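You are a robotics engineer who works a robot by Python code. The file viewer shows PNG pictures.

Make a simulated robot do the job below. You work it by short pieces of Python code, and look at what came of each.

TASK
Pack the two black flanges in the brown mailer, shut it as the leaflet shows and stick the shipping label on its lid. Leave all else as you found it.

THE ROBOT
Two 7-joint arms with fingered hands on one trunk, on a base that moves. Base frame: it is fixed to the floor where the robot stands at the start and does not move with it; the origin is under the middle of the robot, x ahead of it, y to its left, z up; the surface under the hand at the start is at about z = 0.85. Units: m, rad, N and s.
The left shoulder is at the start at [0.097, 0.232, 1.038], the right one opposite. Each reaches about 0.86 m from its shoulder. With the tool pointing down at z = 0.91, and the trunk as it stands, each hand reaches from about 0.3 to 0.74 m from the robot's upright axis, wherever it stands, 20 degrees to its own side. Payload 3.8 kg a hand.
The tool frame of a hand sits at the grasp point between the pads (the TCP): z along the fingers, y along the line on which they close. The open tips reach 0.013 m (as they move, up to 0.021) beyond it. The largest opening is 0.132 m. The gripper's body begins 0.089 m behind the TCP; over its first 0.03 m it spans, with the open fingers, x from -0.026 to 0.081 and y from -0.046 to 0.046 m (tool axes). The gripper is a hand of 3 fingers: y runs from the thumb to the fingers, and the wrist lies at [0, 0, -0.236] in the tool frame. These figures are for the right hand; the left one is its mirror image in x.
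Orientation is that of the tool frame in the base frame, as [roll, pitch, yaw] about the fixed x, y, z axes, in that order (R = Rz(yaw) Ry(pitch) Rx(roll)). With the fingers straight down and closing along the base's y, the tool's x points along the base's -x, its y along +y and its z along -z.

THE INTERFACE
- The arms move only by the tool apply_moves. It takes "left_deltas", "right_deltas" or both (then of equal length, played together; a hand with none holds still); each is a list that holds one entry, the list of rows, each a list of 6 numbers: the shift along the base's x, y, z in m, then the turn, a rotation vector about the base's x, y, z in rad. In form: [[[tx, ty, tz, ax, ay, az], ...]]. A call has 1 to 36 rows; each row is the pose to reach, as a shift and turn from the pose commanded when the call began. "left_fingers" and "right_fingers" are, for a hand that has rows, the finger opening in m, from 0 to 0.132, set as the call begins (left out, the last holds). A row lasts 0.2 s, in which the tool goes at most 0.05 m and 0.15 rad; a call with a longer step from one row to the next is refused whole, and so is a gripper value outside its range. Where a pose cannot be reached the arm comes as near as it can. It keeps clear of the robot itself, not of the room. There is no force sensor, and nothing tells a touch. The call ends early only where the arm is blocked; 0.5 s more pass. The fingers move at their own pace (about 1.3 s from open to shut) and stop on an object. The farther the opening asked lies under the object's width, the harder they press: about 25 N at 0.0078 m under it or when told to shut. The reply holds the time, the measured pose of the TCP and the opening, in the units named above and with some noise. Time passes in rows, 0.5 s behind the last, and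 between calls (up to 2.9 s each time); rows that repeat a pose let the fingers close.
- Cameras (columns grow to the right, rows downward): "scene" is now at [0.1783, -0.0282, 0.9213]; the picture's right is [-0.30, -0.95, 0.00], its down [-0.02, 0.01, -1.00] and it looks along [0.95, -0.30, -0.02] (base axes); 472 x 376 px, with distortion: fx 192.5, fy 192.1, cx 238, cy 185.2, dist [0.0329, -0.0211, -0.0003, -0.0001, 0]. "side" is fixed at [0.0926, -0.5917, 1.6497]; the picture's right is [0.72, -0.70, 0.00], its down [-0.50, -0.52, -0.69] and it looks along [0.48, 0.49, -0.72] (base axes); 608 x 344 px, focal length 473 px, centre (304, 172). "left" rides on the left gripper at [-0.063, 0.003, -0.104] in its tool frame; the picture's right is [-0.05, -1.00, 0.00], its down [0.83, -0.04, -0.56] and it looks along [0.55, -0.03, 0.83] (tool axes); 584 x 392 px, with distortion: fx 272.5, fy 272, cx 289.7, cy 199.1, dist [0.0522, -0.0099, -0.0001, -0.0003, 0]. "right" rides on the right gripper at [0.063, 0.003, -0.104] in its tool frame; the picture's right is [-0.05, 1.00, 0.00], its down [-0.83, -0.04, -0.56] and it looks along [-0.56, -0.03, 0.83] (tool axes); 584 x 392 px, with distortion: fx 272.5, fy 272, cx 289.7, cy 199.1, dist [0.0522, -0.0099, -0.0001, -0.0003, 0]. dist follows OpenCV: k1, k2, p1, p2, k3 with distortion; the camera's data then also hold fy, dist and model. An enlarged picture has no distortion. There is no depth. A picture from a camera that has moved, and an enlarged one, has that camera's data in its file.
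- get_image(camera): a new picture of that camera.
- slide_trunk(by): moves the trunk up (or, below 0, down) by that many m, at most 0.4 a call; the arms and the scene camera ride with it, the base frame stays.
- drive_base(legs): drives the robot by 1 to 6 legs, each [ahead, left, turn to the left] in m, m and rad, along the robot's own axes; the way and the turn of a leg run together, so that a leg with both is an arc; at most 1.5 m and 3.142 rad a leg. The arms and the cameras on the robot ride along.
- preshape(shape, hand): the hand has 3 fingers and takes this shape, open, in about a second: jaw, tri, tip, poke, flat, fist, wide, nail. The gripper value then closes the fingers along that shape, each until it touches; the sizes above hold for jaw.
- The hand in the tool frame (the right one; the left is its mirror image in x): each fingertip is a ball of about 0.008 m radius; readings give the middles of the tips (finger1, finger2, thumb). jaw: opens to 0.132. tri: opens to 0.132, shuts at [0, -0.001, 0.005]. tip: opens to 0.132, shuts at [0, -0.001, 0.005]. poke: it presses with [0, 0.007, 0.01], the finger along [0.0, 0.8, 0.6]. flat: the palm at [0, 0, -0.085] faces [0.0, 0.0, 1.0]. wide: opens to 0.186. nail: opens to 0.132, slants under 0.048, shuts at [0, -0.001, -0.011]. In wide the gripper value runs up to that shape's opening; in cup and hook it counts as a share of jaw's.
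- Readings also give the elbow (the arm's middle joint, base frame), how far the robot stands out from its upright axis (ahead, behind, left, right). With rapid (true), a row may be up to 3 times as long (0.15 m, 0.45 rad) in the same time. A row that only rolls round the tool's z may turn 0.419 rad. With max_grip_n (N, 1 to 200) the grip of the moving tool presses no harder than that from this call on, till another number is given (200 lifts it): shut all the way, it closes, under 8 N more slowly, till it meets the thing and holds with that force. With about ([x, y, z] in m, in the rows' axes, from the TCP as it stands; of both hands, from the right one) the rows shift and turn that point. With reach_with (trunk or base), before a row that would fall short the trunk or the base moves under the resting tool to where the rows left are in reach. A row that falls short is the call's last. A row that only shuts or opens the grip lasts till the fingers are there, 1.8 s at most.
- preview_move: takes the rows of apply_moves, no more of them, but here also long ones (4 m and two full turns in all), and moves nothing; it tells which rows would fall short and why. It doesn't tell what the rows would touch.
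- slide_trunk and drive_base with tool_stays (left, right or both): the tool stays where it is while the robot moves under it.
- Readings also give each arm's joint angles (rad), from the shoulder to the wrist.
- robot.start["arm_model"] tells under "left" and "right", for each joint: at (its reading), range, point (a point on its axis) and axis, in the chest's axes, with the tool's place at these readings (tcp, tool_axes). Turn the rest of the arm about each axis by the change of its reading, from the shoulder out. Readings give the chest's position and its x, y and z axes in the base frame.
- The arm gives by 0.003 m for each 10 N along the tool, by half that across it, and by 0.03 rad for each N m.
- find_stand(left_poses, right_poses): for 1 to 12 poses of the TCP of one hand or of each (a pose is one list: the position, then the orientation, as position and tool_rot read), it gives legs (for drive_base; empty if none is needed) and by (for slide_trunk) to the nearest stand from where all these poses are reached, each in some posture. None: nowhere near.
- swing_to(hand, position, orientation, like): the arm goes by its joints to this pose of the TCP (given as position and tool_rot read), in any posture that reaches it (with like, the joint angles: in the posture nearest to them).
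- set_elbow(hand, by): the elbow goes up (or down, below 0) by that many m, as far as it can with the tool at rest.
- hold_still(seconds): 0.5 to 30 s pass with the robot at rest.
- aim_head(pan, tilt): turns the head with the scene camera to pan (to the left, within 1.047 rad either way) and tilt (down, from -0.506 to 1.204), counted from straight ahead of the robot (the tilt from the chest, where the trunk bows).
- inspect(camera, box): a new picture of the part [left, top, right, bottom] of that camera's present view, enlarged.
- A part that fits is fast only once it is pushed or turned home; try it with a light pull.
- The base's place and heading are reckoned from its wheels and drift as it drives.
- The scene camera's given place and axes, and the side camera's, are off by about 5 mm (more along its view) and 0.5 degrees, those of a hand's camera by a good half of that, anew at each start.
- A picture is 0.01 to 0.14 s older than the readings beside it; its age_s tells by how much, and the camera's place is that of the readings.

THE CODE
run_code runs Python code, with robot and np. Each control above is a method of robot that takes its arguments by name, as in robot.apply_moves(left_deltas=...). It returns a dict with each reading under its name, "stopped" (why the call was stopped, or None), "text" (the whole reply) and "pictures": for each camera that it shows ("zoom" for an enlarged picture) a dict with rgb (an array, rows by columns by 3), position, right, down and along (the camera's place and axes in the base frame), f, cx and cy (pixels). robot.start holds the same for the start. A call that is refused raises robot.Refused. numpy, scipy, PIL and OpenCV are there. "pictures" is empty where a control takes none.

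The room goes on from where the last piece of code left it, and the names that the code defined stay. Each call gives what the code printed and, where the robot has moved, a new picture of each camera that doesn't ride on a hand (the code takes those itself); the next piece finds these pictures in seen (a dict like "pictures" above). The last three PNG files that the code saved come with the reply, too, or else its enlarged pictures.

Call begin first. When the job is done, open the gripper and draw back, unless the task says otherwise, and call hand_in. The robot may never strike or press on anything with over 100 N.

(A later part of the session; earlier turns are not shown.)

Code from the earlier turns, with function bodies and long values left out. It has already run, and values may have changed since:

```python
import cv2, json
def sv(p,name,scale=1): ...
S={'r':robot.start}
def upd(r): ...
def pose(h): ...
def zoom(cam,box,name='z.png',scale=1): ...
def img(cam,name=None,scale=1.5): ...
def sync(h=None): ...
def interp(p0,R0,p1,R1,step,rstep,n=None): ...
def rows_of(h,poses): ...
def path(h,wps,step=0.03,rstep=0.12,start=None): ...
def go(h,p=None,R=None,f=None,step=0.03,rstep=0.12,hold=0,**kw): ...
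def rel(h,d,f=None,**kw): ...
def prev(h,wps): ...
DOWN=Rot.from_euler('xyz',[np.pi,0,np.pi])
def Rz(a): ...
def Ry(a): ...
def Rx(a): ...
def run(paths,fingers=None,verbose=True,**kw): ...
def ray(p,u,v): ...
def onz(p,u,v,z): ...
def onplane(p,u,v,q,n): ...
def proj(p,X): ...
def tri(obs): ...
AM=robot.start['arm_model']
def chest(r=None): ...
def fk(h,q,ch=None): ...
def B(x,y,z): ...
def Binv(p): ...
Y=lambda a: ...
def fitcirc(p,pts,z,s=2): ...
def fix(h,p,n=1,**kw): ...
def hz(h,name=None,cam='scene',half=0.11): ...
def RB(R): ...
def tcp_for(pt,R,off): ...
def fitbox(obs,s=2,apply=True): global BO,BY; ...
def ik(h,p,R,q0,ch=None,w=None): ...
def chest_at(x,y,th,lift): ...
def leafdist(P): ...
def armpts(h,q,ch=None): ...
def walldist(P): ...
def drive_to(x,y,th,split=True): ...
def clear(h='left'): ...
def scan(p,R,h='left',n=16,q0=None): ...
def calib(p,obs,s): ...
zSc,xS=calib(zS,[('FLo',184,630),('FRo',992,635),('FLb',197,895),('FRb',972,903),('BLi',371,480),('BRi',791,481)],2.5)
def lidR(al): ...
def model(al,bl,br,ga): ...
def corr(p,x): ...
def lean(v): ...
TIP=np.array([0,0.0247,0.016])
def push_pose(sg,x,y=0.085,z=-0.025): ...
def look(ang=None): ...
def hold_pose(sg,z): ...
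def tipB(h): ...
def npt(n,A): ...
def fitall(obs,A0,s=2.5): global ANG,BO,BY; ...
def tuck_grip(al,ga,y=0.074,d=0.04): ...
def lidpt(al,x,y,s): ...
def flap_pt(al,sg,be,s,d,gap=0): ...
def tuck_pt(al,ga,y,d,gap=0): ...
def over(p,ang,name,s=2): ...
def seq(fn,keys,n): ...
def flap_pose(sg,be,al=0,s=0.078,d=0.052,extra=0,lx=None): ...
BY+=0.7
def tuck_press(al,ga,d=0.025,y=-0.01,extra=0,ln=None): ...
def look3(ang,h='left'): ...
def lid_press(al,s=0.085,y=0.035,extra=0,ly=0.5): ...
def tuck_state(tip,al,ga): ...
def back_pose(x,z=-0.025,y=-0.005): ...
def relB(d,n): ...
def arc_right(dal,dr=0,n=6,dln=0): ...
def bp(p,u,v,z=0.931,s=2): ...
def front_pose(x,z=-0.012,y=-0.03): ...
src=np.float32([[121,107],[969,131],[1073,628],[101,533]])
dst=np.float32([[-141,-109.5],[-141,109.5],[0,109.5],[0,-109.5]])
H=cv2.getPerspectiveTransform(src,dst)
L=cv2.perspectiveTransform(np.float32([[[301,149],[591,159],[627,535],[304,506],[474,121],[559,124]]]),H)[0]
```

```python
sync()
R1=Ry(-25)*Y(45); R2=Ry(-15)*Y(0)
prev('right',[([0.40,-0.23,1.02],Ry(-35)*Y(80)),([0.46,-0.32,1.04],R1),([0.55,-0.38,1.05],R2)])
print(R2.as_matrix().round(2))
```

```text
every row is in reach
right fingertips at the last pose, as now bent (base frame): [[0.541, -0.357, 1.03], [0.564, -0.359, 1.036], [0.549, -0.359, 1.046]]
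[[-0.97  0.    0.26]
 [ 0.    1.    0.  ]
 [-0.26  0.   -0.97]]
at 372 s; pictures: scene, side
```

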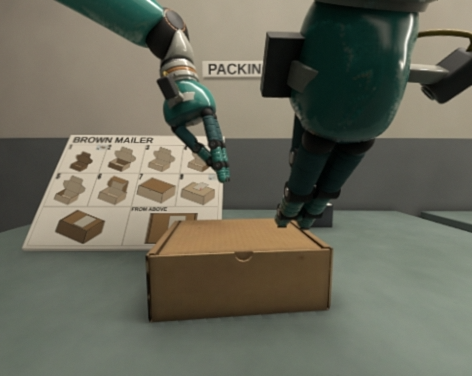

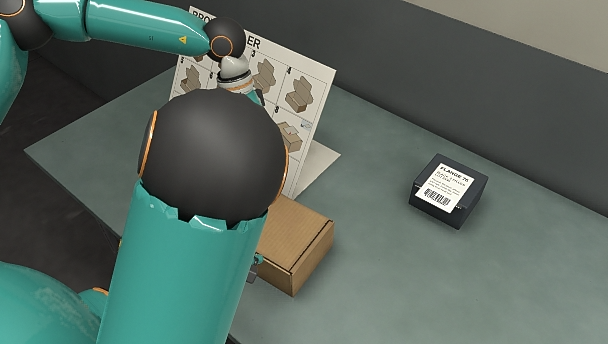

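```python
go('left',[0.43,0.02,1.06])
run({'right':path('right',[([0.40,-0.23,1.02],Ry(-35)*Y(80)),([0.46,-0.32,1.04],R1),([0.58,-0.38,1.04],R2)],0.03)})
upd(robot.preshape(shape='jaw',hand='right')); 
p1=img('right','a.png',2); zs=zoom('side',[400,140,500,240],'b.png',2)
print(S['r']['right_elbow'],S['r']['right_joint angles'])
```

```text
left at [0.43   0.0208 1.0586] err mm [ 0.   0.8 -1.4] rot err [-0.002 -0.002  0.   ] open 0.0 q [2.377, 1.176, -1.874, 1.541, -0.789, 1.316, 2.091]
right at [ 0.5791 -0.381   1.039 ] err mm [-0.9 -1.  -1. ] rot err [-0.001  0.002 -0.002] open 0.0 q [2.414, 1.134, -2.042, 1.426, -1.171, 1.192, 2.323]
[0.2765, -0.5491, 1.3049] [2.416, 1.136, -2.044, 1.431, -1.175, 1.189, 2.325]
at 378 s; pictures: scene, side, a.png, b.png
```

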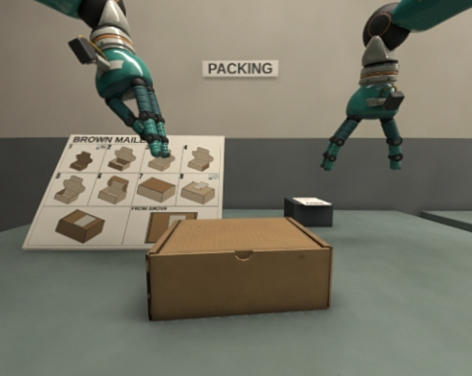

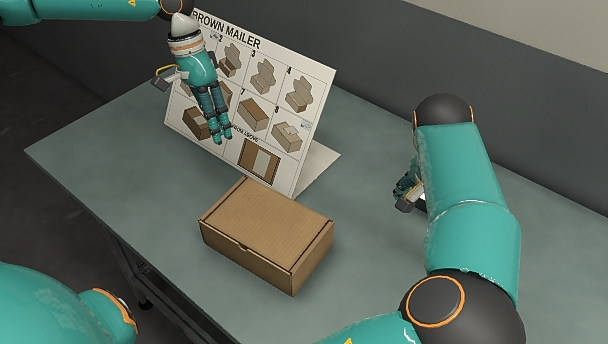

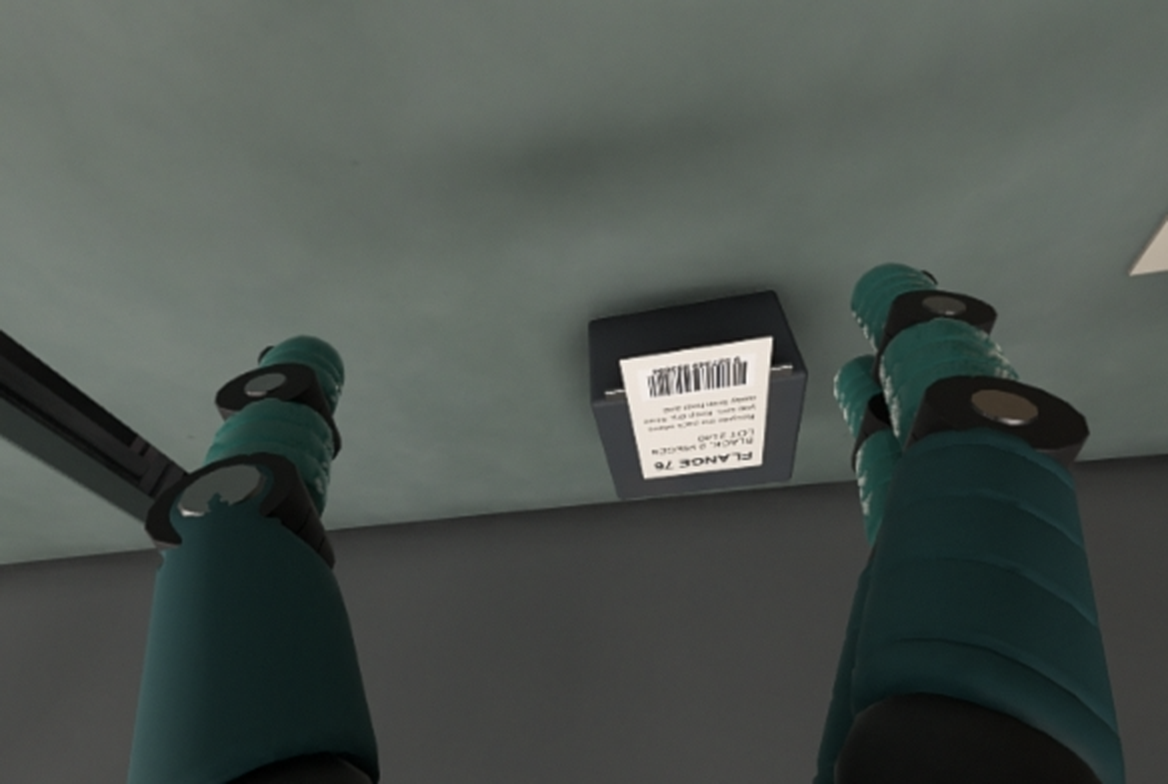

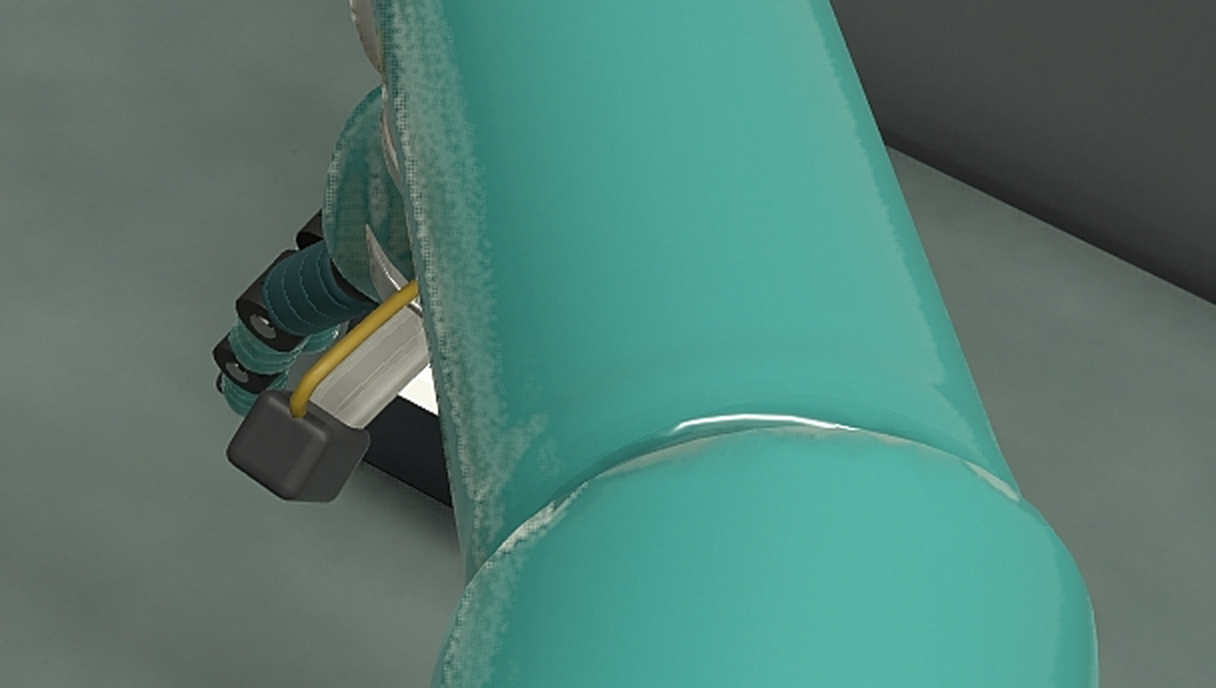

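```python
zR1=zoom('right',[270,135,430,260],'a.png',2)
zS1=corr(zoom('scene',[275,185,345,235],'c.png',2),xS)
go('right',[0.70,-0.33,0.99],Ry(5)*Y(0))
p2=img('right','b.png',2)
```

```text
right at [ 0.6506 -0.3523  1.0076] err mm [-49.4 -22.3  17.6] rot err [ 0.003 -0.138  0.004] open 0.132 q [2.086, 0.548, -1.93, 0.218, -0.953, 1.613, 1.77]
BAD
at 380 s; pictures: scene, side, a.png, c.png, b.png
```

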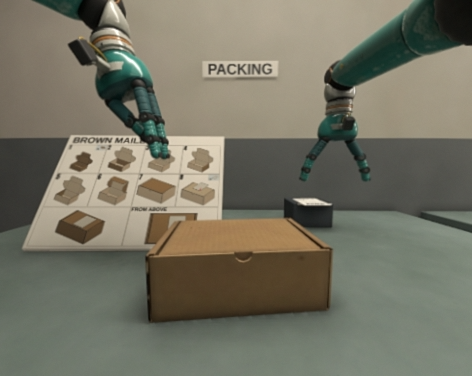

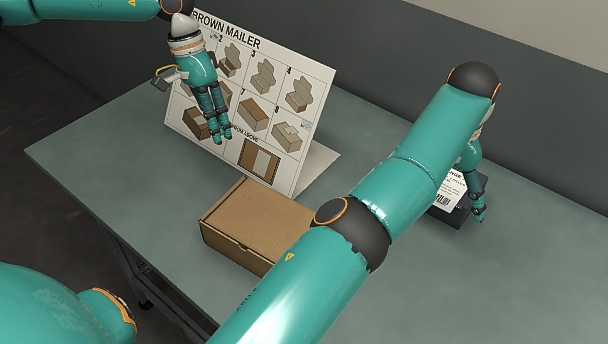

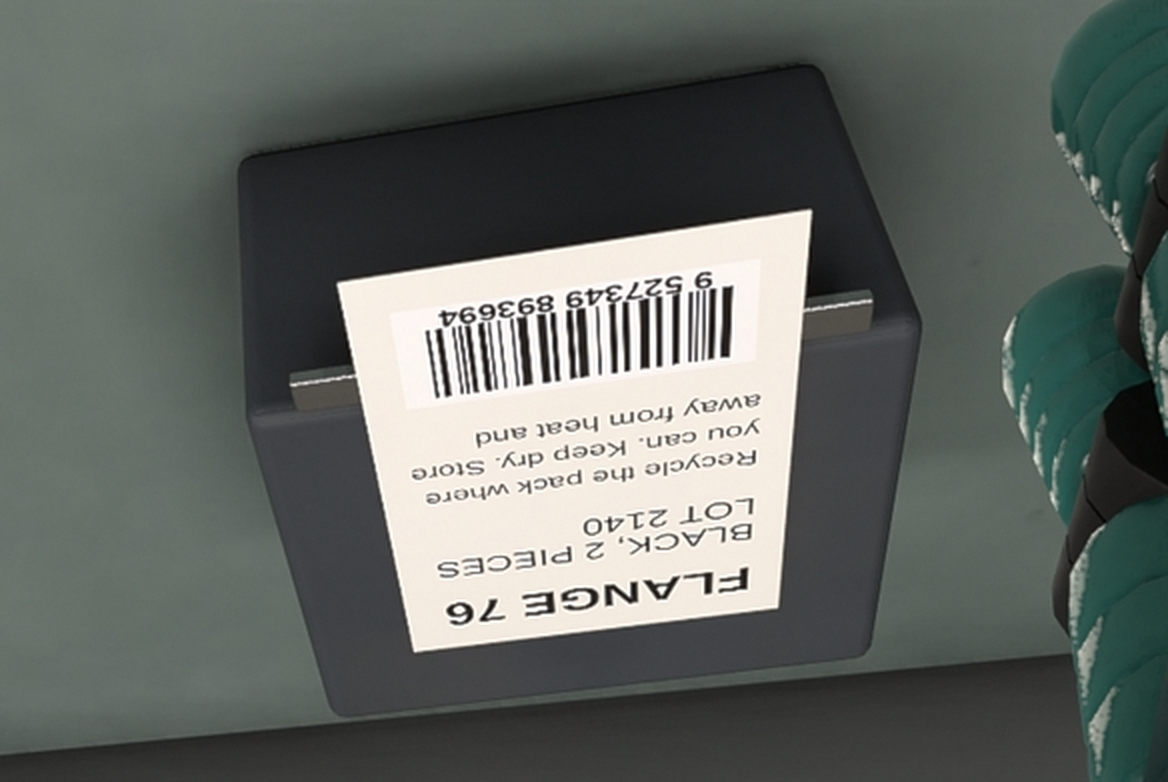

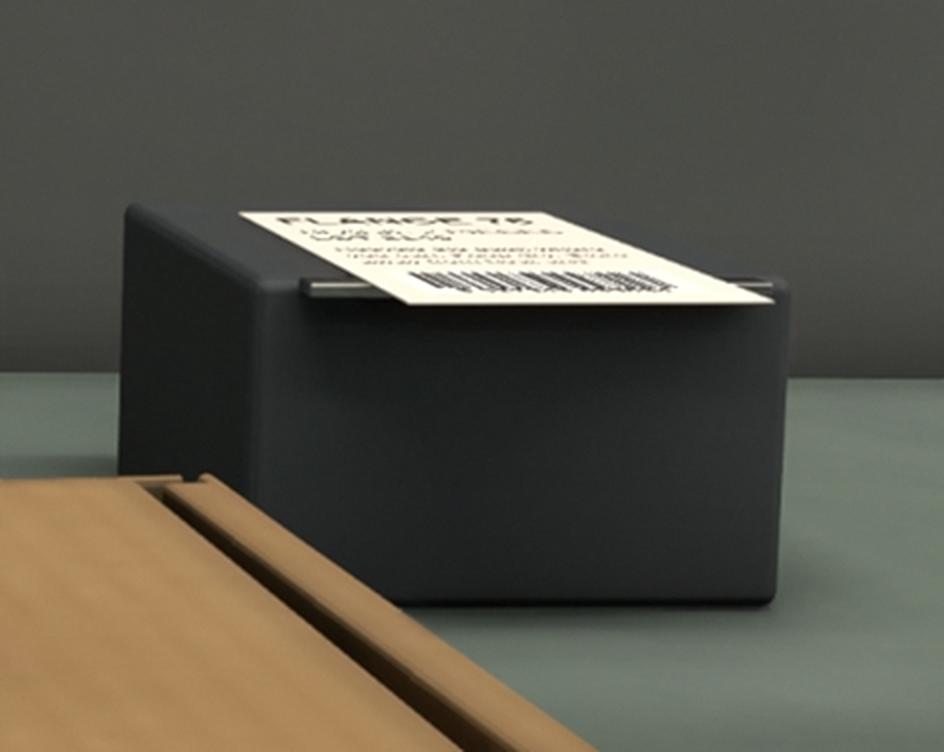

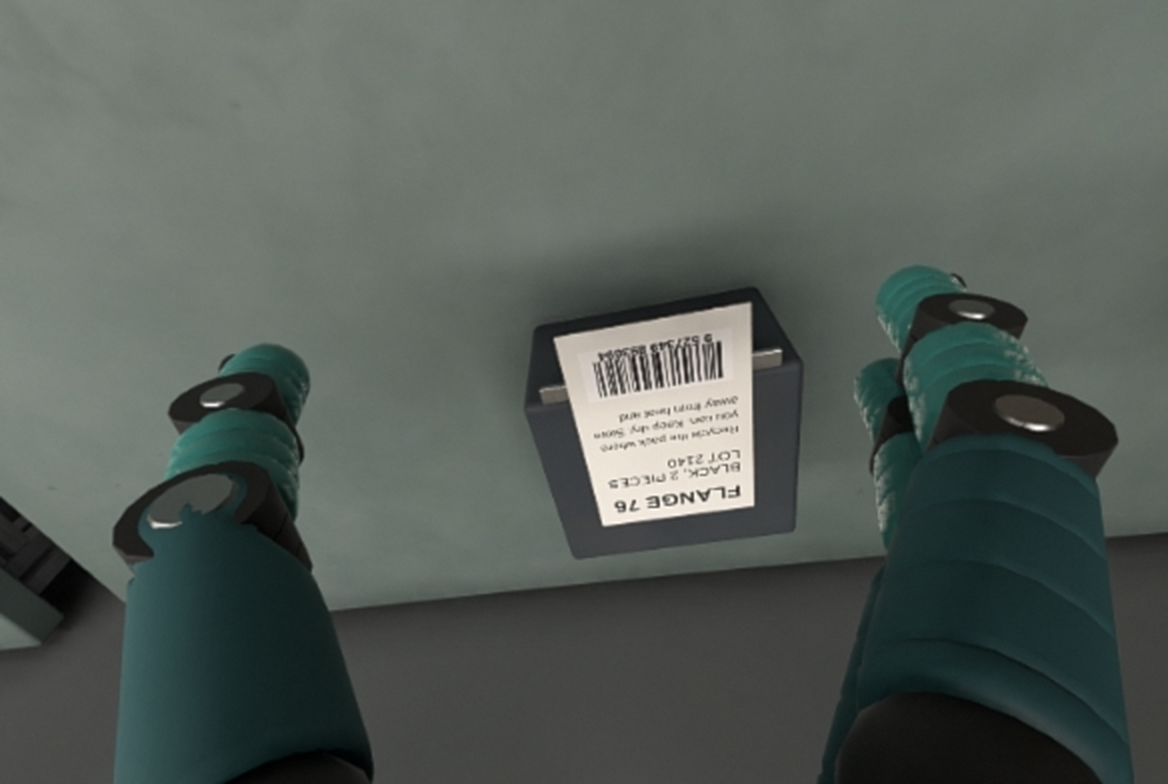

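```python
zR2=zoom('right',[250,135,430,290],'a.png',2)
def label_quad(p,thr=170):
    g=np.asarray(p['rgb']).astype(np.uint8); m=(g.min(2)>thr*0.8).astype(np.uint8)
    m=cv2.morphologyEx(m,cv2.MORPH_OPEN,np.ones((3,3),np.uint8))
    cs,_=cv2.findContours(m,cv2.RETR_EXTERNAL,cv2.CHAIN_APPROX_NONE); c=max(cs,key=cv2.contourArea)
    ap=cv2.approxPolyDP(cv2.convexHull(c),6,True)[:,0,:].astype(float)
    return ap
q2=label_quad(zR2); q1=label_quad(zR1); print(q1*2,q2*2)
```

```text
[[810. 210.]
 [776. 606.]
 [414. 650.]
 [338. 282.]] [[762.  84.]
 [770. 594.]
 [392. 644.]
 [268. 170.]]
at 380 s; pictures: a.png
```

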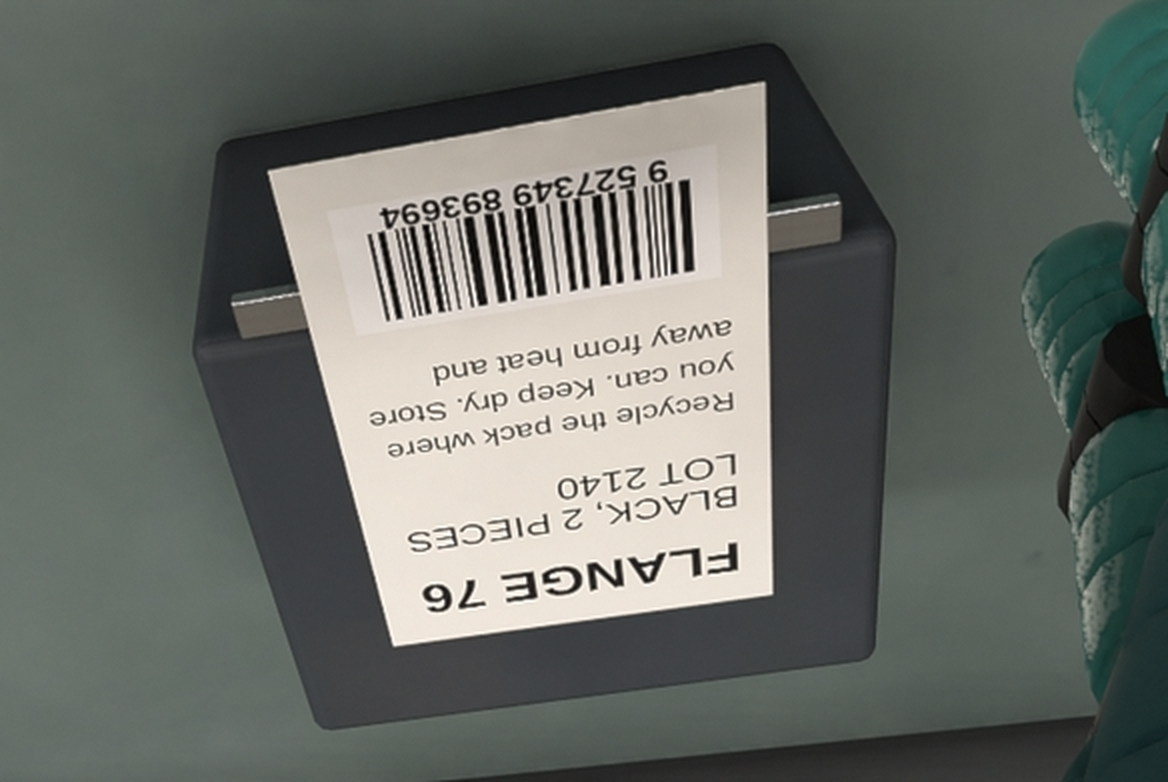

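```python
c1={'FL':(812,209),'BL':(778,607),'BR':(414,652),'FR':(337,282),'pL':(872,296),'pR':(290,380)}
c2={'FL':(765,82),'BL':(773,595),'BR':(393,646),'FR':(268,170),'pL':(840,200),'pR':(232,302)}
cs={'FL':(408,305),'BL':(238,212),'BR':(543,212),'FR':(776,303),'pL':(309,285),'pR':(772,284)}
LB={}
for k in c1:
    X,e=tri([(zR1,c1[k][0]/2,c1[k][1]/2),(zR2,c2[k][0]/2,c2[k][1]/2),(zS1,cs[k][0]/2,cs[k][1]/2)])
    X2,e2=tri([(zR1,c1[k][0]/2,c1[k][1]/2),(zR2,c2[k][0]/2,c2[k][1]/2)])
    LB[k]=X; print(k,X.round(4),e,X2.round(4),e2)
print(np.linalg.norm(LB['FL']-LB['FR']),np.linalg.norm(LB['BL']-LB['BR']),np.linalg.norm(LB['FL']-LB['BL']),np.linalg.norm(LB['FR']-LB['BR']))
d=(LB['BL']+LB['BR']-LB['FL']-LB['FR'])/2; print(np.degrees(np.arctan2(d[1],d[0])))
for z in (0.91,0.915,0.92):
    Q={k:onz(zR2,c2[k][0]/2,c2[k][1]/2,z) for k in c2}
    print(z,{k:v.round(4).tolist() for k,v in Q.items()},np.linalg.norm(Q['FL']-Q['FR']),np.linalg.norm(Q['BL']-Q['BR']),np.linalg.norm(Q['FL']-Q['BL']))
print(AM['right']['range'])
```

```text
FL [ 0.6772 -0.2886  0.9225] [0.5, 0.6, 0.2] [ 0.6769 -0.2887  0.9231] [0.5, 0.5]
BL [ 0.7889 -0.2717  0.9228] [0.9, 0.7, 0.4] [ 0.785  -0.2732  0.9257] [0.7, 0.7]
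BR [ 0.8001 -0.3464  0.9229] [1.2, 1.0, 0.3] [ 0.7993 -0.3466  0.9234] [1.1, 1.1]
FR [ 0.6885 -0.3634  0.9227] [1.0, 1.1, 0.1] [ 0.6892 -0.3633  0.9217] [1.0, 1.0]
pL [ 0.699  -0.2734  0.9216] [0.8, 0.4, 0.5] [ 0.6986 -0.2738  0.9219] [0.6, 0.6]
pR [ 0.7135 -0.3713  0.9218] [1.2, 1.1, 0.3] [ 0.716  -0.3715  0.919 ] [1.0, 1.0]
0.07563835213964377 0.07558637206026211 0.1129478442000872 0.1128760850525909
8.631690671381719
0.91 {'FL': [0.6836, -0.2839, 0.91], 'BL': [0.8025, -0.266, 0.91], 'BR': [0.8143, -0.3455, 0.91], 'FR': [0.6955, -0.3633, 0.91], 'pL': [0.7061, -0.2684, 0.91], 'pR': [0.7218, -0.3716, 0.91]} 0.08023669201364458 0.08033506528469406 0.1202625848064859
0.915 {'FL': [0.681, -0.2856, 0.915], 'BL': [0.7969, -0.2681, 0.915], 'BR': [0.8084, -0.3455, 0.915], 'FR': [0.6926, -0.3629, 0.915], 'pL': [0.703, -0.2704, 0.915], 'pR': [0.7182, -0.371, 0.915]} 0.07820022774933892 0.07829610423685918 0.11721023493830102
0.92 {'FL': [0.6784, -0.2872, 0.92], 'BL': [0.7913, -0.2702, 0.92], 'BR': [0.8025, -0.3456, 0.92], 'FR': [0.6897, -0.3625, 0.92], 'pL': [0.6998, -0.2725, 0.92], 'pR': [0.7146, -0.3704, 0.92]} 0.07616376348503316 0.0762571431890243 0.11415788507011602
[[-1.15192, 2.96706], [-0.40143, 2.56563], [-2.56563, 2.56563], [0.03491, 2.51327], [-2.86234, 2.86234], [-2.00713, 2.00713], [-3.00197, 3.00197]]
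at 380 s; pictures: none, as the robot has not moved
```

```python
LZ=0.922; LH=8.6
LF=(LB['FL']+LB['FR'])/2; LF[2]=LZ
def Rh(yaw,pitch,thumb_below=True): return Rz(yaw)*Ry(pitch-90)*Y(-90 if thumb_below else 90)
print(Rh(0,0).as_matrix().round(2))
pick=LF+Rz(LH).apply([0.005,0,0])
q0=np.array(S['r']['right_joint angles'])
rng=np.random.default_rng(0)
lo,hi=np.array(AM['right']['range']).T
for tb in (True,False):
    print('thumb below',tb)
    for k in range(14):
        qq=q0 if k==0 else rng.uniform(lo,hi)
        q,e=ik('right',pick,Rh(LH,0,tb),qq)
        if e<0.005:
            o=fk('right',q); print(q.round(2),'elbow',np.round(o[2][3],3) if len(o[2])>3 else o[2])
```

```text
[[-0.  0.  1.]
 [ 1.  0.  0.]
 [-0.  1. -0.]]
thumb below True
[ 1.45  0.99 -1.55  1.56  2.62  1.01 -0.98] elbow [ 0.304 -0.575  1.067]
[ 2.05 -0.23  2.57  1.54  0.45 -1.11 -2.36] elbow [ 0.275 -0.216  1.113]
[ 0.77  0.33 -0.12  1.54 -0.4  -0.44  0.73] elbow [ 0.187 -0.478  0.854]
[ 0.76  0.25 -0.03  1.54  2.84  0.41 -2.62] elbow [ 0.181 -0.456  0.847]
[ 0.9   0.69 -0.59  1.54 -0.61 -0.65  1.44] elbow [ 0.23  -0.558  0.918]
[ 1.16  0.92 -1.08  1.56 -0.6  -0.86  1.87] elbow [ 0.272 -0.585  0.999]
[ 0.87  0.65 -0.52  1.54 -0.61 -0.62  1.37] elbow [ 0.224 -0.551  0.908]
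thumb below False
[ 1.86 -0.4   2.2   1.55  0.56 -0.99  1.03] elbow [ 0.243 -0.196  1.056]
[ 1.08 -0.4   0.94  1.55  0.6  -0.59  1.86] elbow [ 0.174 -0.259  0.897]
[ 0.82  0.55 -0.38  1.54 -0.57 -0.55 -1.96] elbow [ 0.21  -0.529  0.885]
[ 2.04  0.69 -2.56  1.54 -0.2  -1.25 -0.29] elbow [ 0.346 -0.452  1.186]
[ 0.77  0.31 -0.09  1.54  2.77  0.43  0.67] elbow [ 0.185 -0.471  0.852]
[ 0.77  0.15  0.08  1.54 -0.15 -0.38 -2.89] elbow [ 0.174 -0.428  0.842]
[ 1.03 -0.37  0.86  1.55  0.57 -0.55  1.94] elbow [ 0.171 -0.27   0.888]
[ 1.94 -0.34  2.35  1.55  0.52 -1.04  0.94] elbow [ 0.255 -0.201  1.079]
[ 0.79  0.02  0.23  1.54  0.07 -0.38  3.  ] elbow [ 0.168 -0.39   0.841]
at 380 s; pictures: none, as the robot has not moved
```

```python
qA=np.array([1.16,0.92,-1.08,1.56,-0.6,-0.86,1.87])
c,C=chest(); print(c)
place=B(-0.12,-0.021,0.04)
for dx,dy in [(0,0),(-0.06,0),(-0.1,0),(-0.14,0),(-0.1,0.04)]:
    ch=(c+[dx,dy,0],C)
    q,e=ik('right',pick,Rh(LH,0),qA,ch); o=fk('right',q,ch)
    q2_,e2=ik('right',place,Rh(BY,20),qA,ch); o2=fk('right',q2_,ch)
    Rl=RB(lean([-0.3,0.5,1])*Y(160))
    q3,e3=ik('left',tcp_for(B(-0.03,-0.02,0.01),Rl,TIP),Rl,np.array(S['r']['left_joint angles']),ch)
    print(dx,dy,'pick',q.round(2),round(e,3),o[2][3].round(2),'\n   place',q2_.round(2),round(e2,3),'elb',o2[2][3].round(2),'wr',o2[2][5].round(2),'sh',o2[2][1].round(2),'\n   left',q3.round(2),round(e3,3))
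```

```text
[-0.046  -0.1934  1.1309]
0 0 pick [ 1.16  0.92 -1.08  1.56 -0.6  -0.86  1.87] 0.0 [ 0.27 -0.59  1.  ] 
   place [ 0.94  0.34 -0.96  2.47 -0.46 -1.91  0.92] 0.0 elb [ 0.22 -0.45  0.87] wr [ 0.15 -0.22  1.05] sh [ 0.02 -0.43  1.13] 
   left [ 2.25  0.98 -1.9   1.9  -1.5   0.63  2.72] 0.0
-0.06 0 pick [ 1.25  0.81 -1.08  1.25 -0.65 -0.69  1.95] 0.0 [ 0.23 -0.55  1.  ] 
   place [ 1.16  0.57 -1.    2.35 -0.18 -1.81  1.22] 0.0 elb [ 0.22 -0.49  0.95] wr [ 0.15 -0.22  1.05] sh [-0.04 -0.43  1.13] 
   left [ 2.26  0.86 -1.98  1.63 -1.2   0.59  2.41] 0.0
-0.1 0 pick [ 1.32  0.71 -1.08  0.99 -0.74 -0.55  2.06] 0.0 [ 0.21 -0.51  1.  ] 
   place [ 1.28  0.67 -1.06  2.25 -0.06 -1.69  1.34] 0.0 elb [ 0.2  -0.5   0.99] wr [ 0.15 -0.22  1.05] sh [-0.08 -0.43  1.13] 
   left [ 2.21  0.79 -1.94  1.42 -1.07  0.65  2.23] 0.0
-0.14 0 pick [ 1.45  0.56 -1.17  0.59 -1.   -0.42  2.42] 0.0 [ 0.19 -0.45  1.02] 
   place [ 1.37  0.74 -1.11  2.14  0.02 -1.56  1.42] 0.0 elb [ 0.17 -0.51  1.02] wr [ 0.15 -0.22  1.05] sh [-0.12 -0.42  1.13] 
   left [ 2.1   0.71 -1.8   1.18 -1.06  0.77  2.09] 0.0
-0.1 0.04 pick [ 1.28  0.79 -1.05  1.02 -0.8  -0.51  2.13] 0.0 [ 0.2  -0.5   1.01] 
   place [ 1.22  0.8  -1.02  2.34 -0.03 -1.65  1.35] 0.0 elb [ 0.19 -0.51  0.99] wr [ 0.15 -0.22  1.05] sh [-0.08 -0.39  1.13] 
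   left [ 2.17  0.71 -1.83  1.38 -1.19  0.7   2.34] 0.0
at 380 s; pictures: none, as the robot has not moved
```

```python
go('right',[0.60,-0.40,1.06],Ry(-30)*Y(0),f=0.03)
pt=np.array([0.64,-0.38,1.04]); Rt=Rh(LH,0)
qt,e=ik('right',pt,Rt,qA); print(qt.round(2),e)
q0=np.array(S['r']['right_joint angles'])
for t in np.linspace(0,1,6):
    o=fk('right',q0+(qt-q0)*t); print(o[0].round(2),o[2][3].round(2),o[2][5].round(2))
r=upd(robot.swing_to(hand='right',position=pt.tolist(),orientation=Rt.as_euler('xyz').tolist(),like=qt.tolist())); sync()
print(r['text'])
p1=img('right','a.png',2)
```

```text
right at [ 0.5984 -0.4002  1.0619] err mm [-1.6 -0.2  1.9] rot err [ 0.003 -0.002 -0.005] open 0.0461 q [2.442, 1.25, -2.07, 1.618, -1.461, 0.998, 2.512]
[ 1.21  1.27 -1.04  1.95 -0.31 -0.93  1.76] 3.903356980008675e-06
[ 0.6  -0.4   1.06] [ 0.25 -0.58  1.32] [ 0.48 -0.4   1.27]
[ 0.58 -0.27  1.02] [ 0.27 -0.59  1.27] [ 0.48 -0.39  1.2 ]
[ 0.57 -0.2   1.04] [ 0.28 -0.61  1.22] [ 0.47 -0.38  1.15]
[ 0.59 -0.2   1.08] [ 0.28 -0.62  1.17] [ 0.45 -0.39  1.11]
[ 0.63 -0.27  1.08] [ 0.26 -0.64  1.13] [ 0.43 -0.4   1.07]
[ 0.64 -0.38  1.04] [ 0.24 -0.66  1.09] [ 0.41 -0.42  1.04]
clock: 384.8
left_position: [0.4301, 0.0208, 1.0589]
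left_tool_rot: [2.838, 0.016, -0.043]
left_opening: 0.0
left_shape: flat
left_fingertips: [[-0.0115, 0.023, 0.0161], [0.0129, 0.0224, 0.0155], [-0.0009, 0.0215, 0.0025]]
left_joint angles: [2.372, 1.162, -1.904, 1.534, -0.775, 1.299, 2.075]
left_elbow: [0.1741, 0.2393, 1.3103]
right_position: [0.6397, -0.3808, 1.041]
right_tool_rot: [1.57, 0.001, 1.72]
right_opening: 0.031
right_shape: jaw
right_fingertips: [[0.0123, 0.0232, 0.0046], [-0.0118, 0.0236, 0.0045], [-0.0002, -0.0241, 0.0038]]
right_joint angles: [1.218, 1.276, -1.051, 1.951, -0.305, -0.934, 1.765]
right_elbow: [0.2413, -0.6592, 1.092]
trunk travel left (down, up): [-0.431, 0.05]
robot x, y, heading: [-0.066, -0.1956, 0.115]
stands out: [0.698, 0.28, 0.482, 0.564]
chest position: [-0.0483, -0.1926, 1.136]
chest axes: [[0.9399, 0.1106, -0.3232], [-0.1168, 0.9932, 0.0], [0.321, 0.0377, 0.9463]]
head pan, tilt: [0.002, 0.099]
at 385 s; pictures: scene, side, a.png
```

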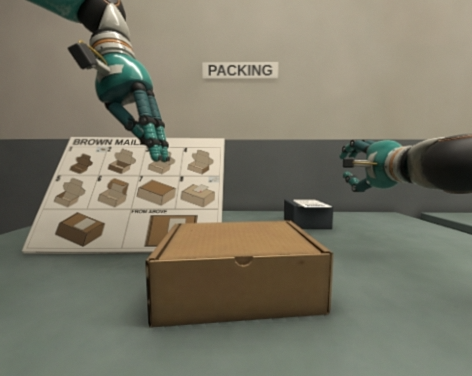

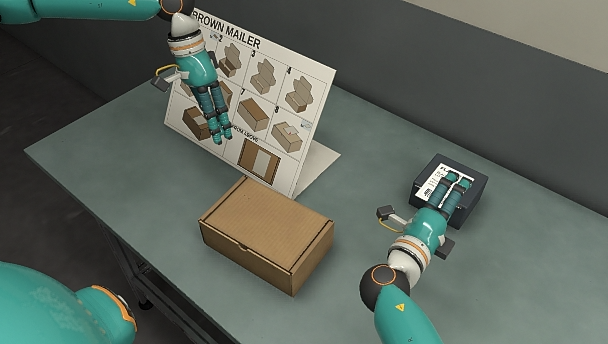

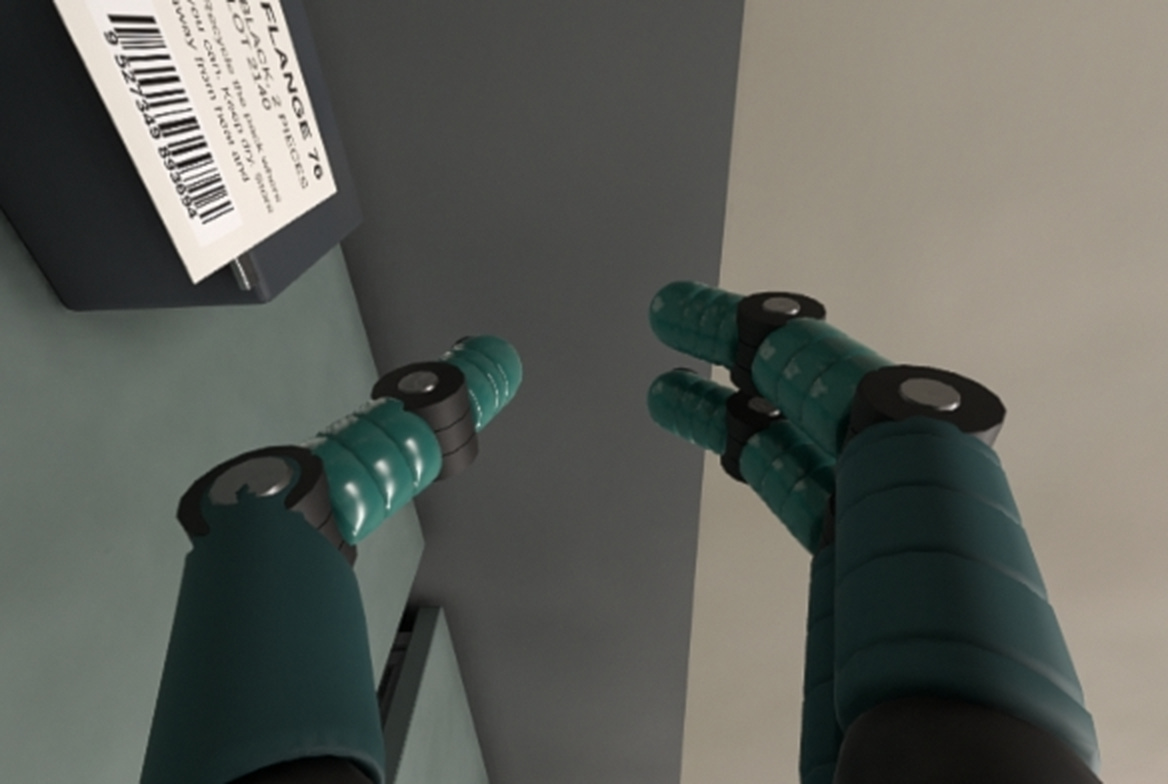

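```python
go('right',f=0.0,hold=3); print(S['r']['right_fingertips'])
pj=img('right','a.png',2)
zj=hz('right','b.png','scene',0.10)
upd(robot.preshape(shape='tip',hand='right')); go('right',f=0.0,hold=8); print(S['r']['right_fingertips'],S['r']['right_opening'])
pt_=img('right','c.png',2)
```

```text
right at [ 0.6397 -0.3806  1.0411] err mm [0.  0.2 0.1] rot err [ 0.    -0.002  0.   ] open 0.0001 q [1.218, 1.276, -1.052, 1.951, -0.307, -0.934, 1.766]
[[0.0116, 0.0012, 0.0039], [-0.0128, 0.0023, 0.0037], [0.0003, -0.0012, 0.0016]]
right at [ 0.6397 -0.3806  1.0411] err mm [0.  0.2 0.1] rot err [ 0.    -0.002  0.   ] open 0.0 q [1.218, 1.276, -1.052, 1.951, -0.307, -0.934, 1.766]
[[0.0119, 0.0019, 0.0031], [-0.0126, 0.0012, 0.0038], [0.0, -0.0021, 0.0003]] 0.0
at 395 s; pictures: scene, side, a.png, b.png, c.png
```

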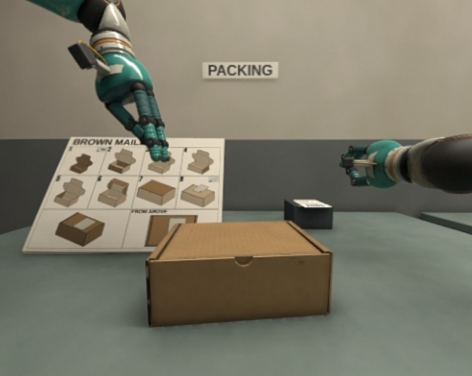

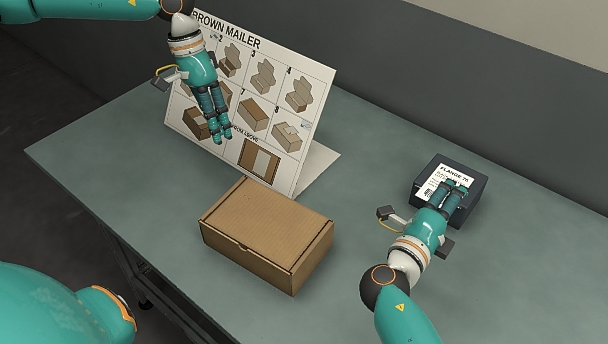

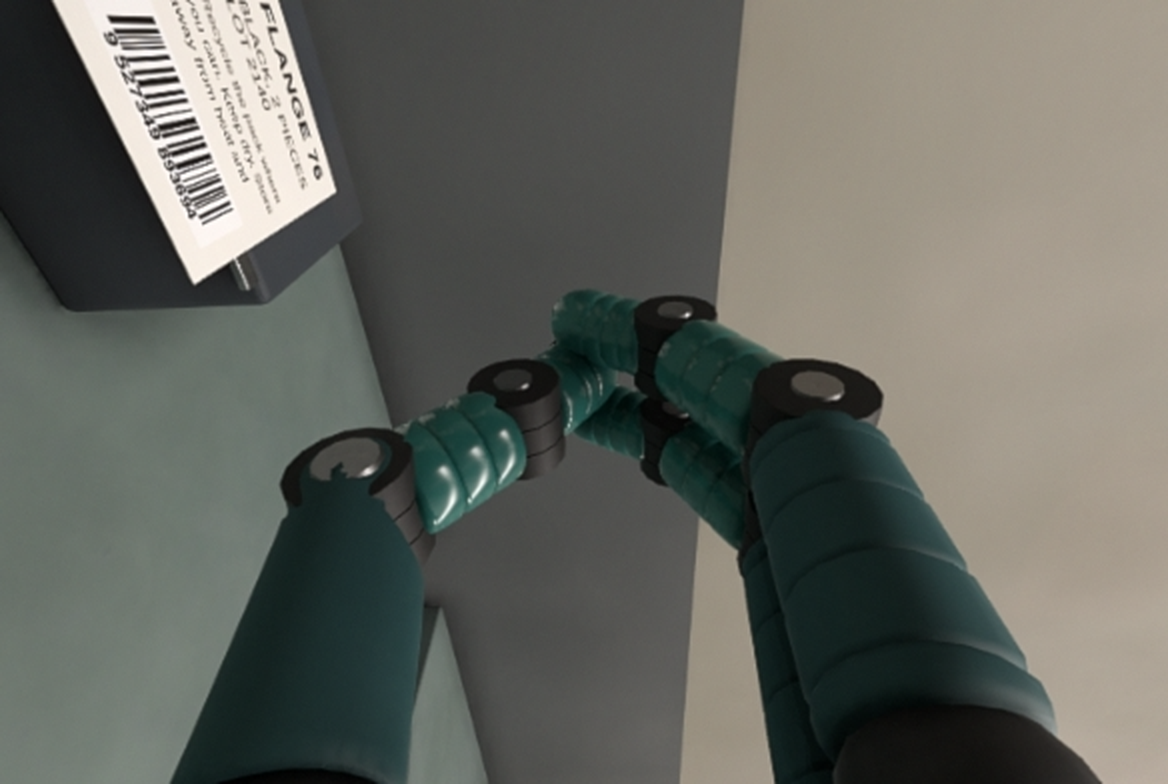

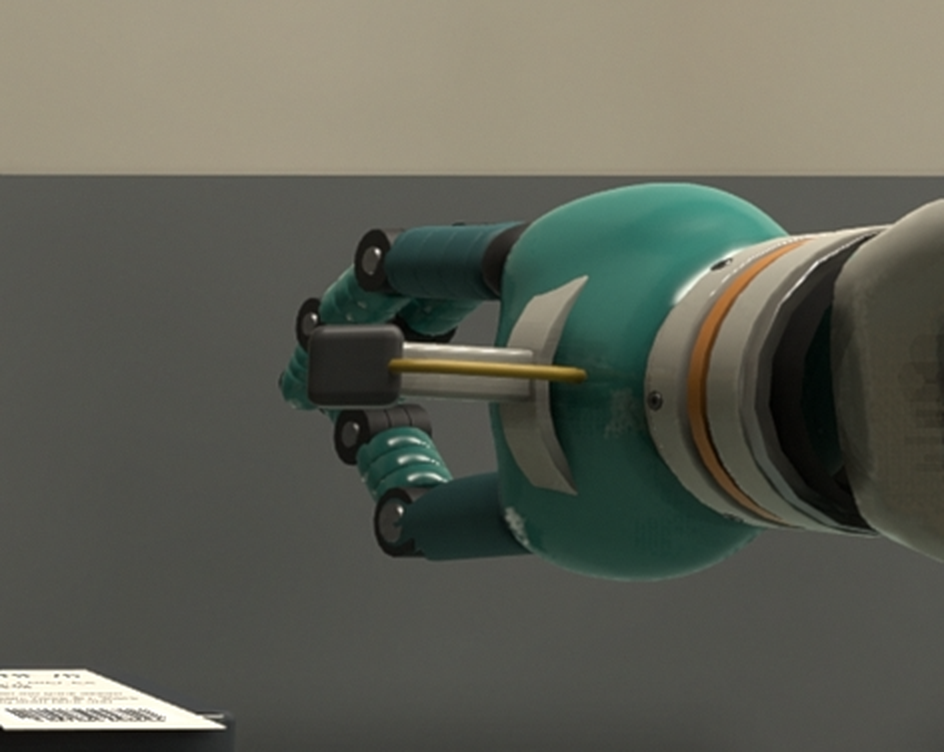

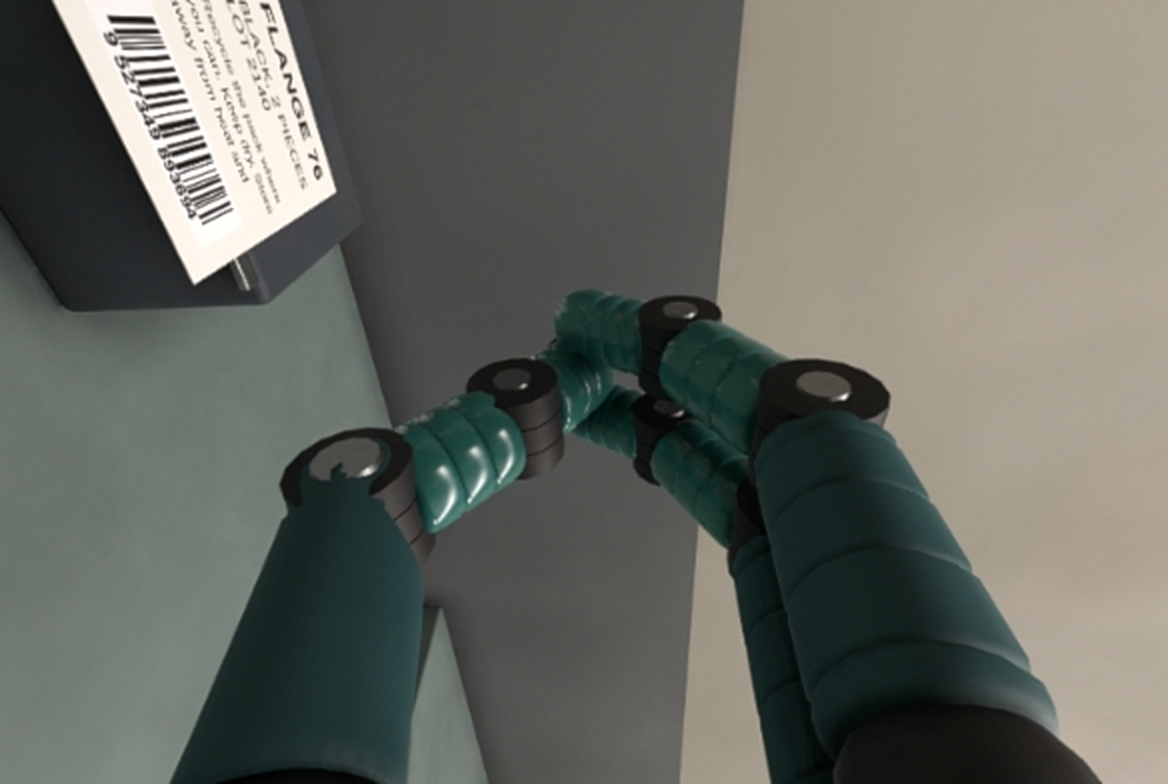

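```python
def tooluv(p,u,v,x,s=2):
    P,R=pose('right'); o,d=ray(p,u/s,v/s); o=R.inv().apply(o-P); d=R.inv().apply(d); t=(x-o[0])/d[0]; return (o+t*d).round(4)
print('DIP',tooluv(pj,513,379,0.009),'PIP',tooluv(pj,347,458,0.011))
upd(robot.preshape(shape='jaw',hand='right')); go('right',f=0.025,hold=6)
ax=Rz(LH).apply([1,0,0])
pre=LF-0.025*ax
run({'right':path('right',[(pre+[0,0,0.06],Rh(LH,0)),(pre,Rh(LH,0))],0.02)})
print(S['r']['right_elbow'],S['r']['right_fingertips'])
p1=img('right','a.png',2); zj=hz('right','b.png','scene',0.13); zs=zoom('side',[370,150,500,280],'c.png',2)
```

```text
DIP [ 0.009  -0.0142 -0.0158] PIP [ 0.011  -0.0363 -0.0399]
right at [ 0.6397 -0.3806  1.0411] err mm [0.  0.2 0.1] rot err [ 0.    -0.002  0.   ] open 0.0254 q [1.218, 1.276, -1.052, 1.951, -0.307, -0.934, 1.766]
right at [ 0.659  -0.3288  0.9205] err mm [ 0.9  0.9 -1.5] rot err [-0.001 -0.002  0.001] open 0.0254 q [1.103, 0.956, -1.098, 1.66, -0.621, -0.923, 1.876]
[0.2569, -0.6, 1.0005] [[0.0121, 0.0208, 0.0046], [-0.0115, 0.0205, 0.0044], [-0.0009, -0.0213, 0.0042]]
at 401 s; pictures: scene, side, a.png, b.png, c.png
```

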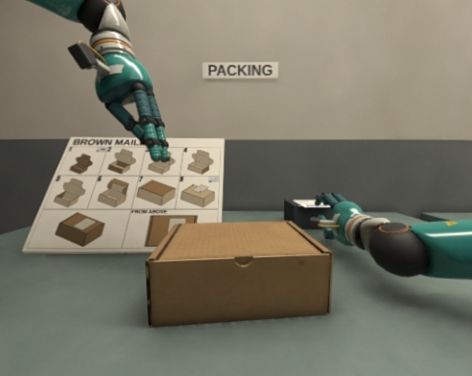

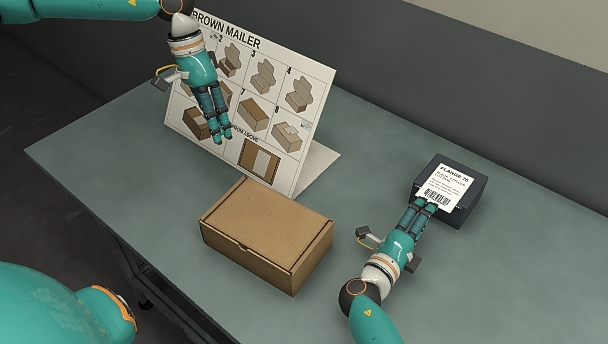

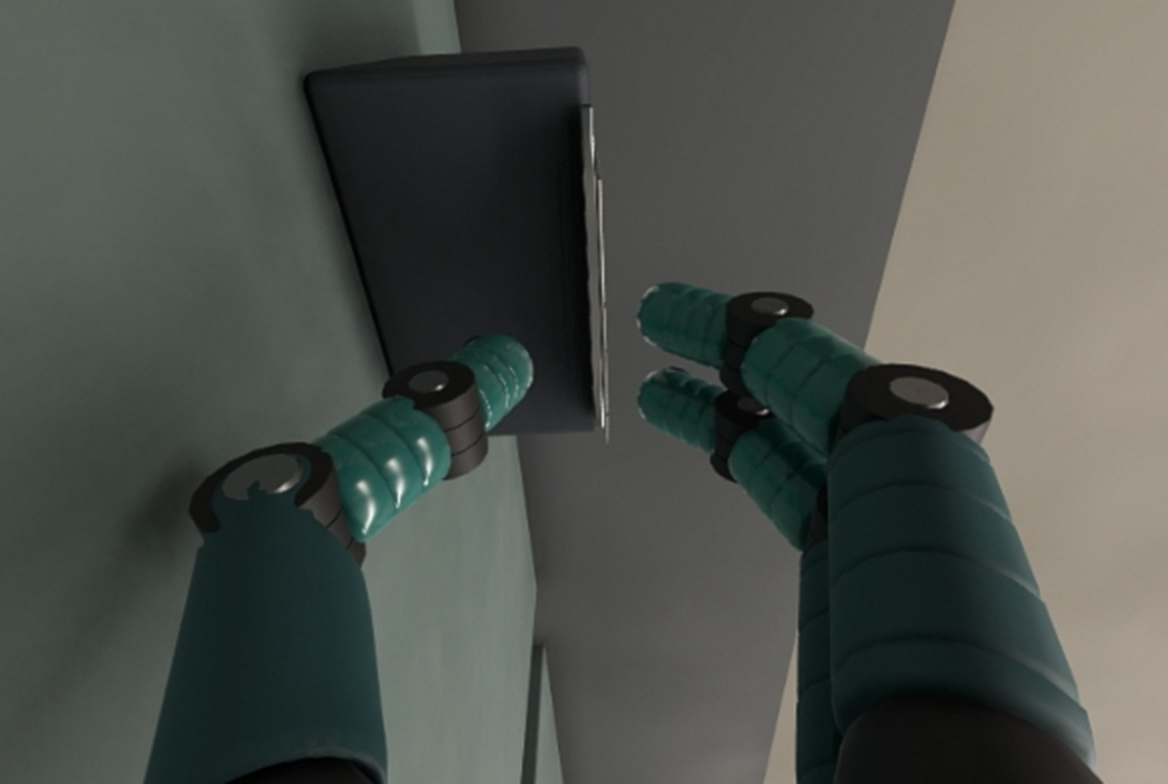

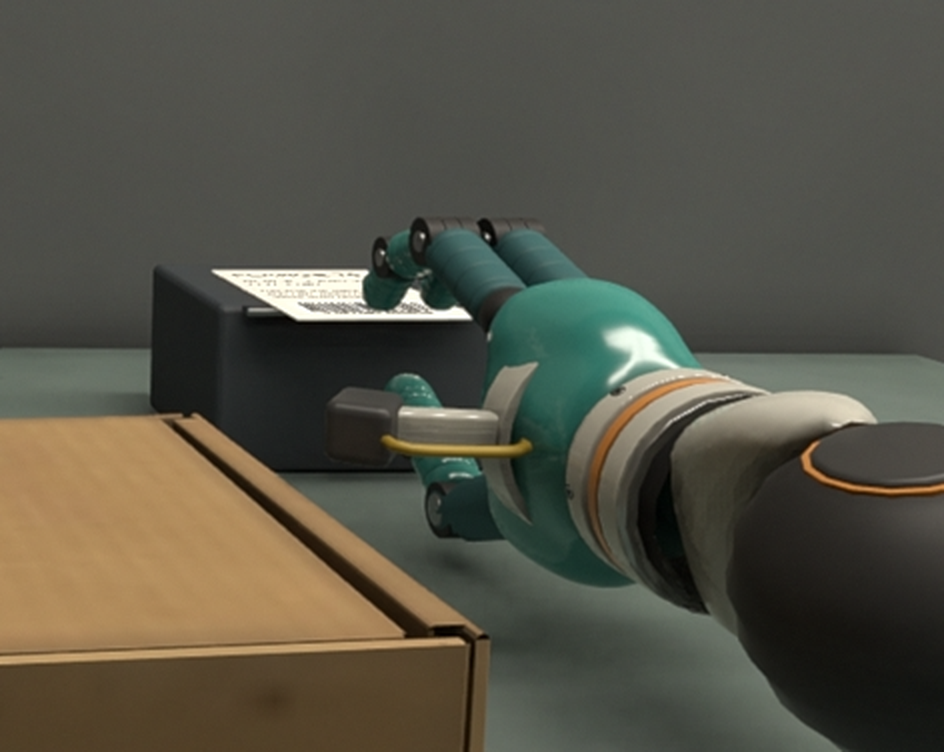

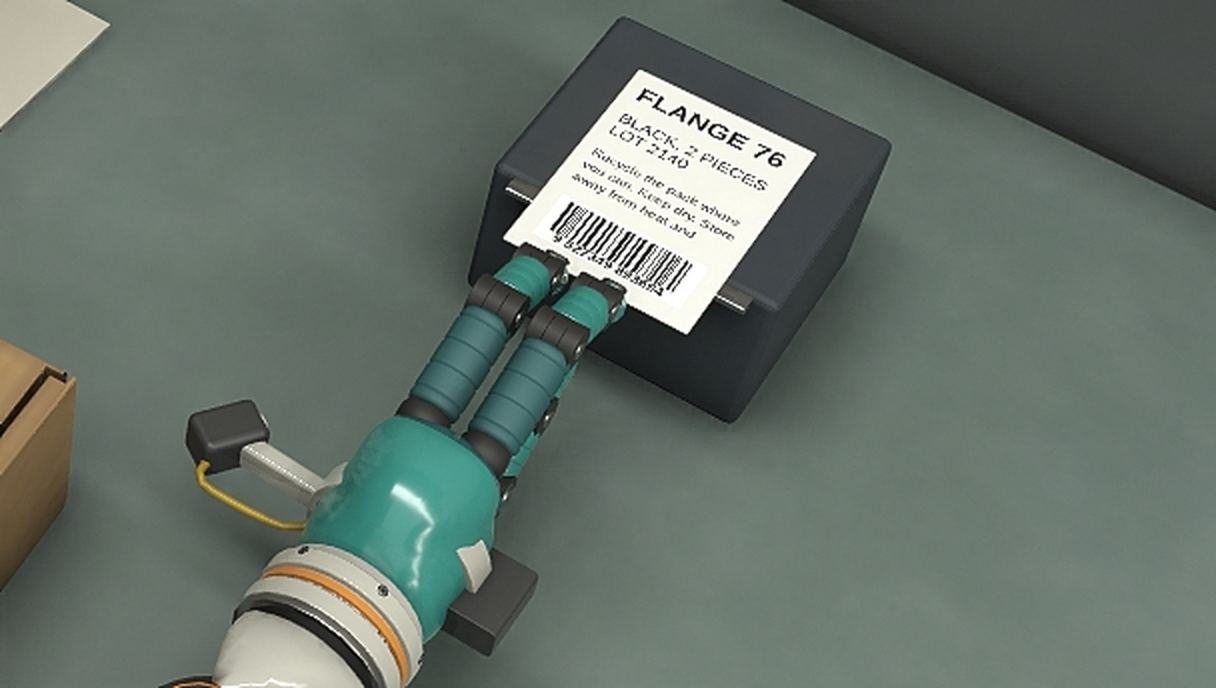

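```python
zz=zoom('right',[225,40,385,230],'a.png',2)
print('FL',tooluv(p1,599,180,0.038),'FR',tooluv(p1,608,441,-0.038),'bar',tooluv(p1,590,106,0.05))
P,R=pose('right')
for k in LB: print(k,R.inv().apply(LB[k]-P).round(4), (proj(p1,LB[k])[0]*2).round(0))
for t in S['r']['right_fingertips']: print((proj(p1,P+R.apply(t))[0]*2).round(0))
```

```text
FL [0.038  0.005  0.0031] FR [-0.038   0.0059  0.0197] bar [0.05   0.0038 0.0051]
FL [0.037  0.002  0.0241] [583. 164.]
BL [0.0369 0.0021 0.137 ] [581. 105.]
BR [-0.0387  0.0021  0.1368] [589. 288.]
FR [-0.0386  0.0021  0.0239] [595. 434.]
pL [0.0487 0.0011 0.0479] [576.  92.]
pR [-0.0502  0.0012  0.0475] [592. 419.]
[675. 301.]
[669. 392.]
[491. 362.]
at 401 s; pictures: a.png
```

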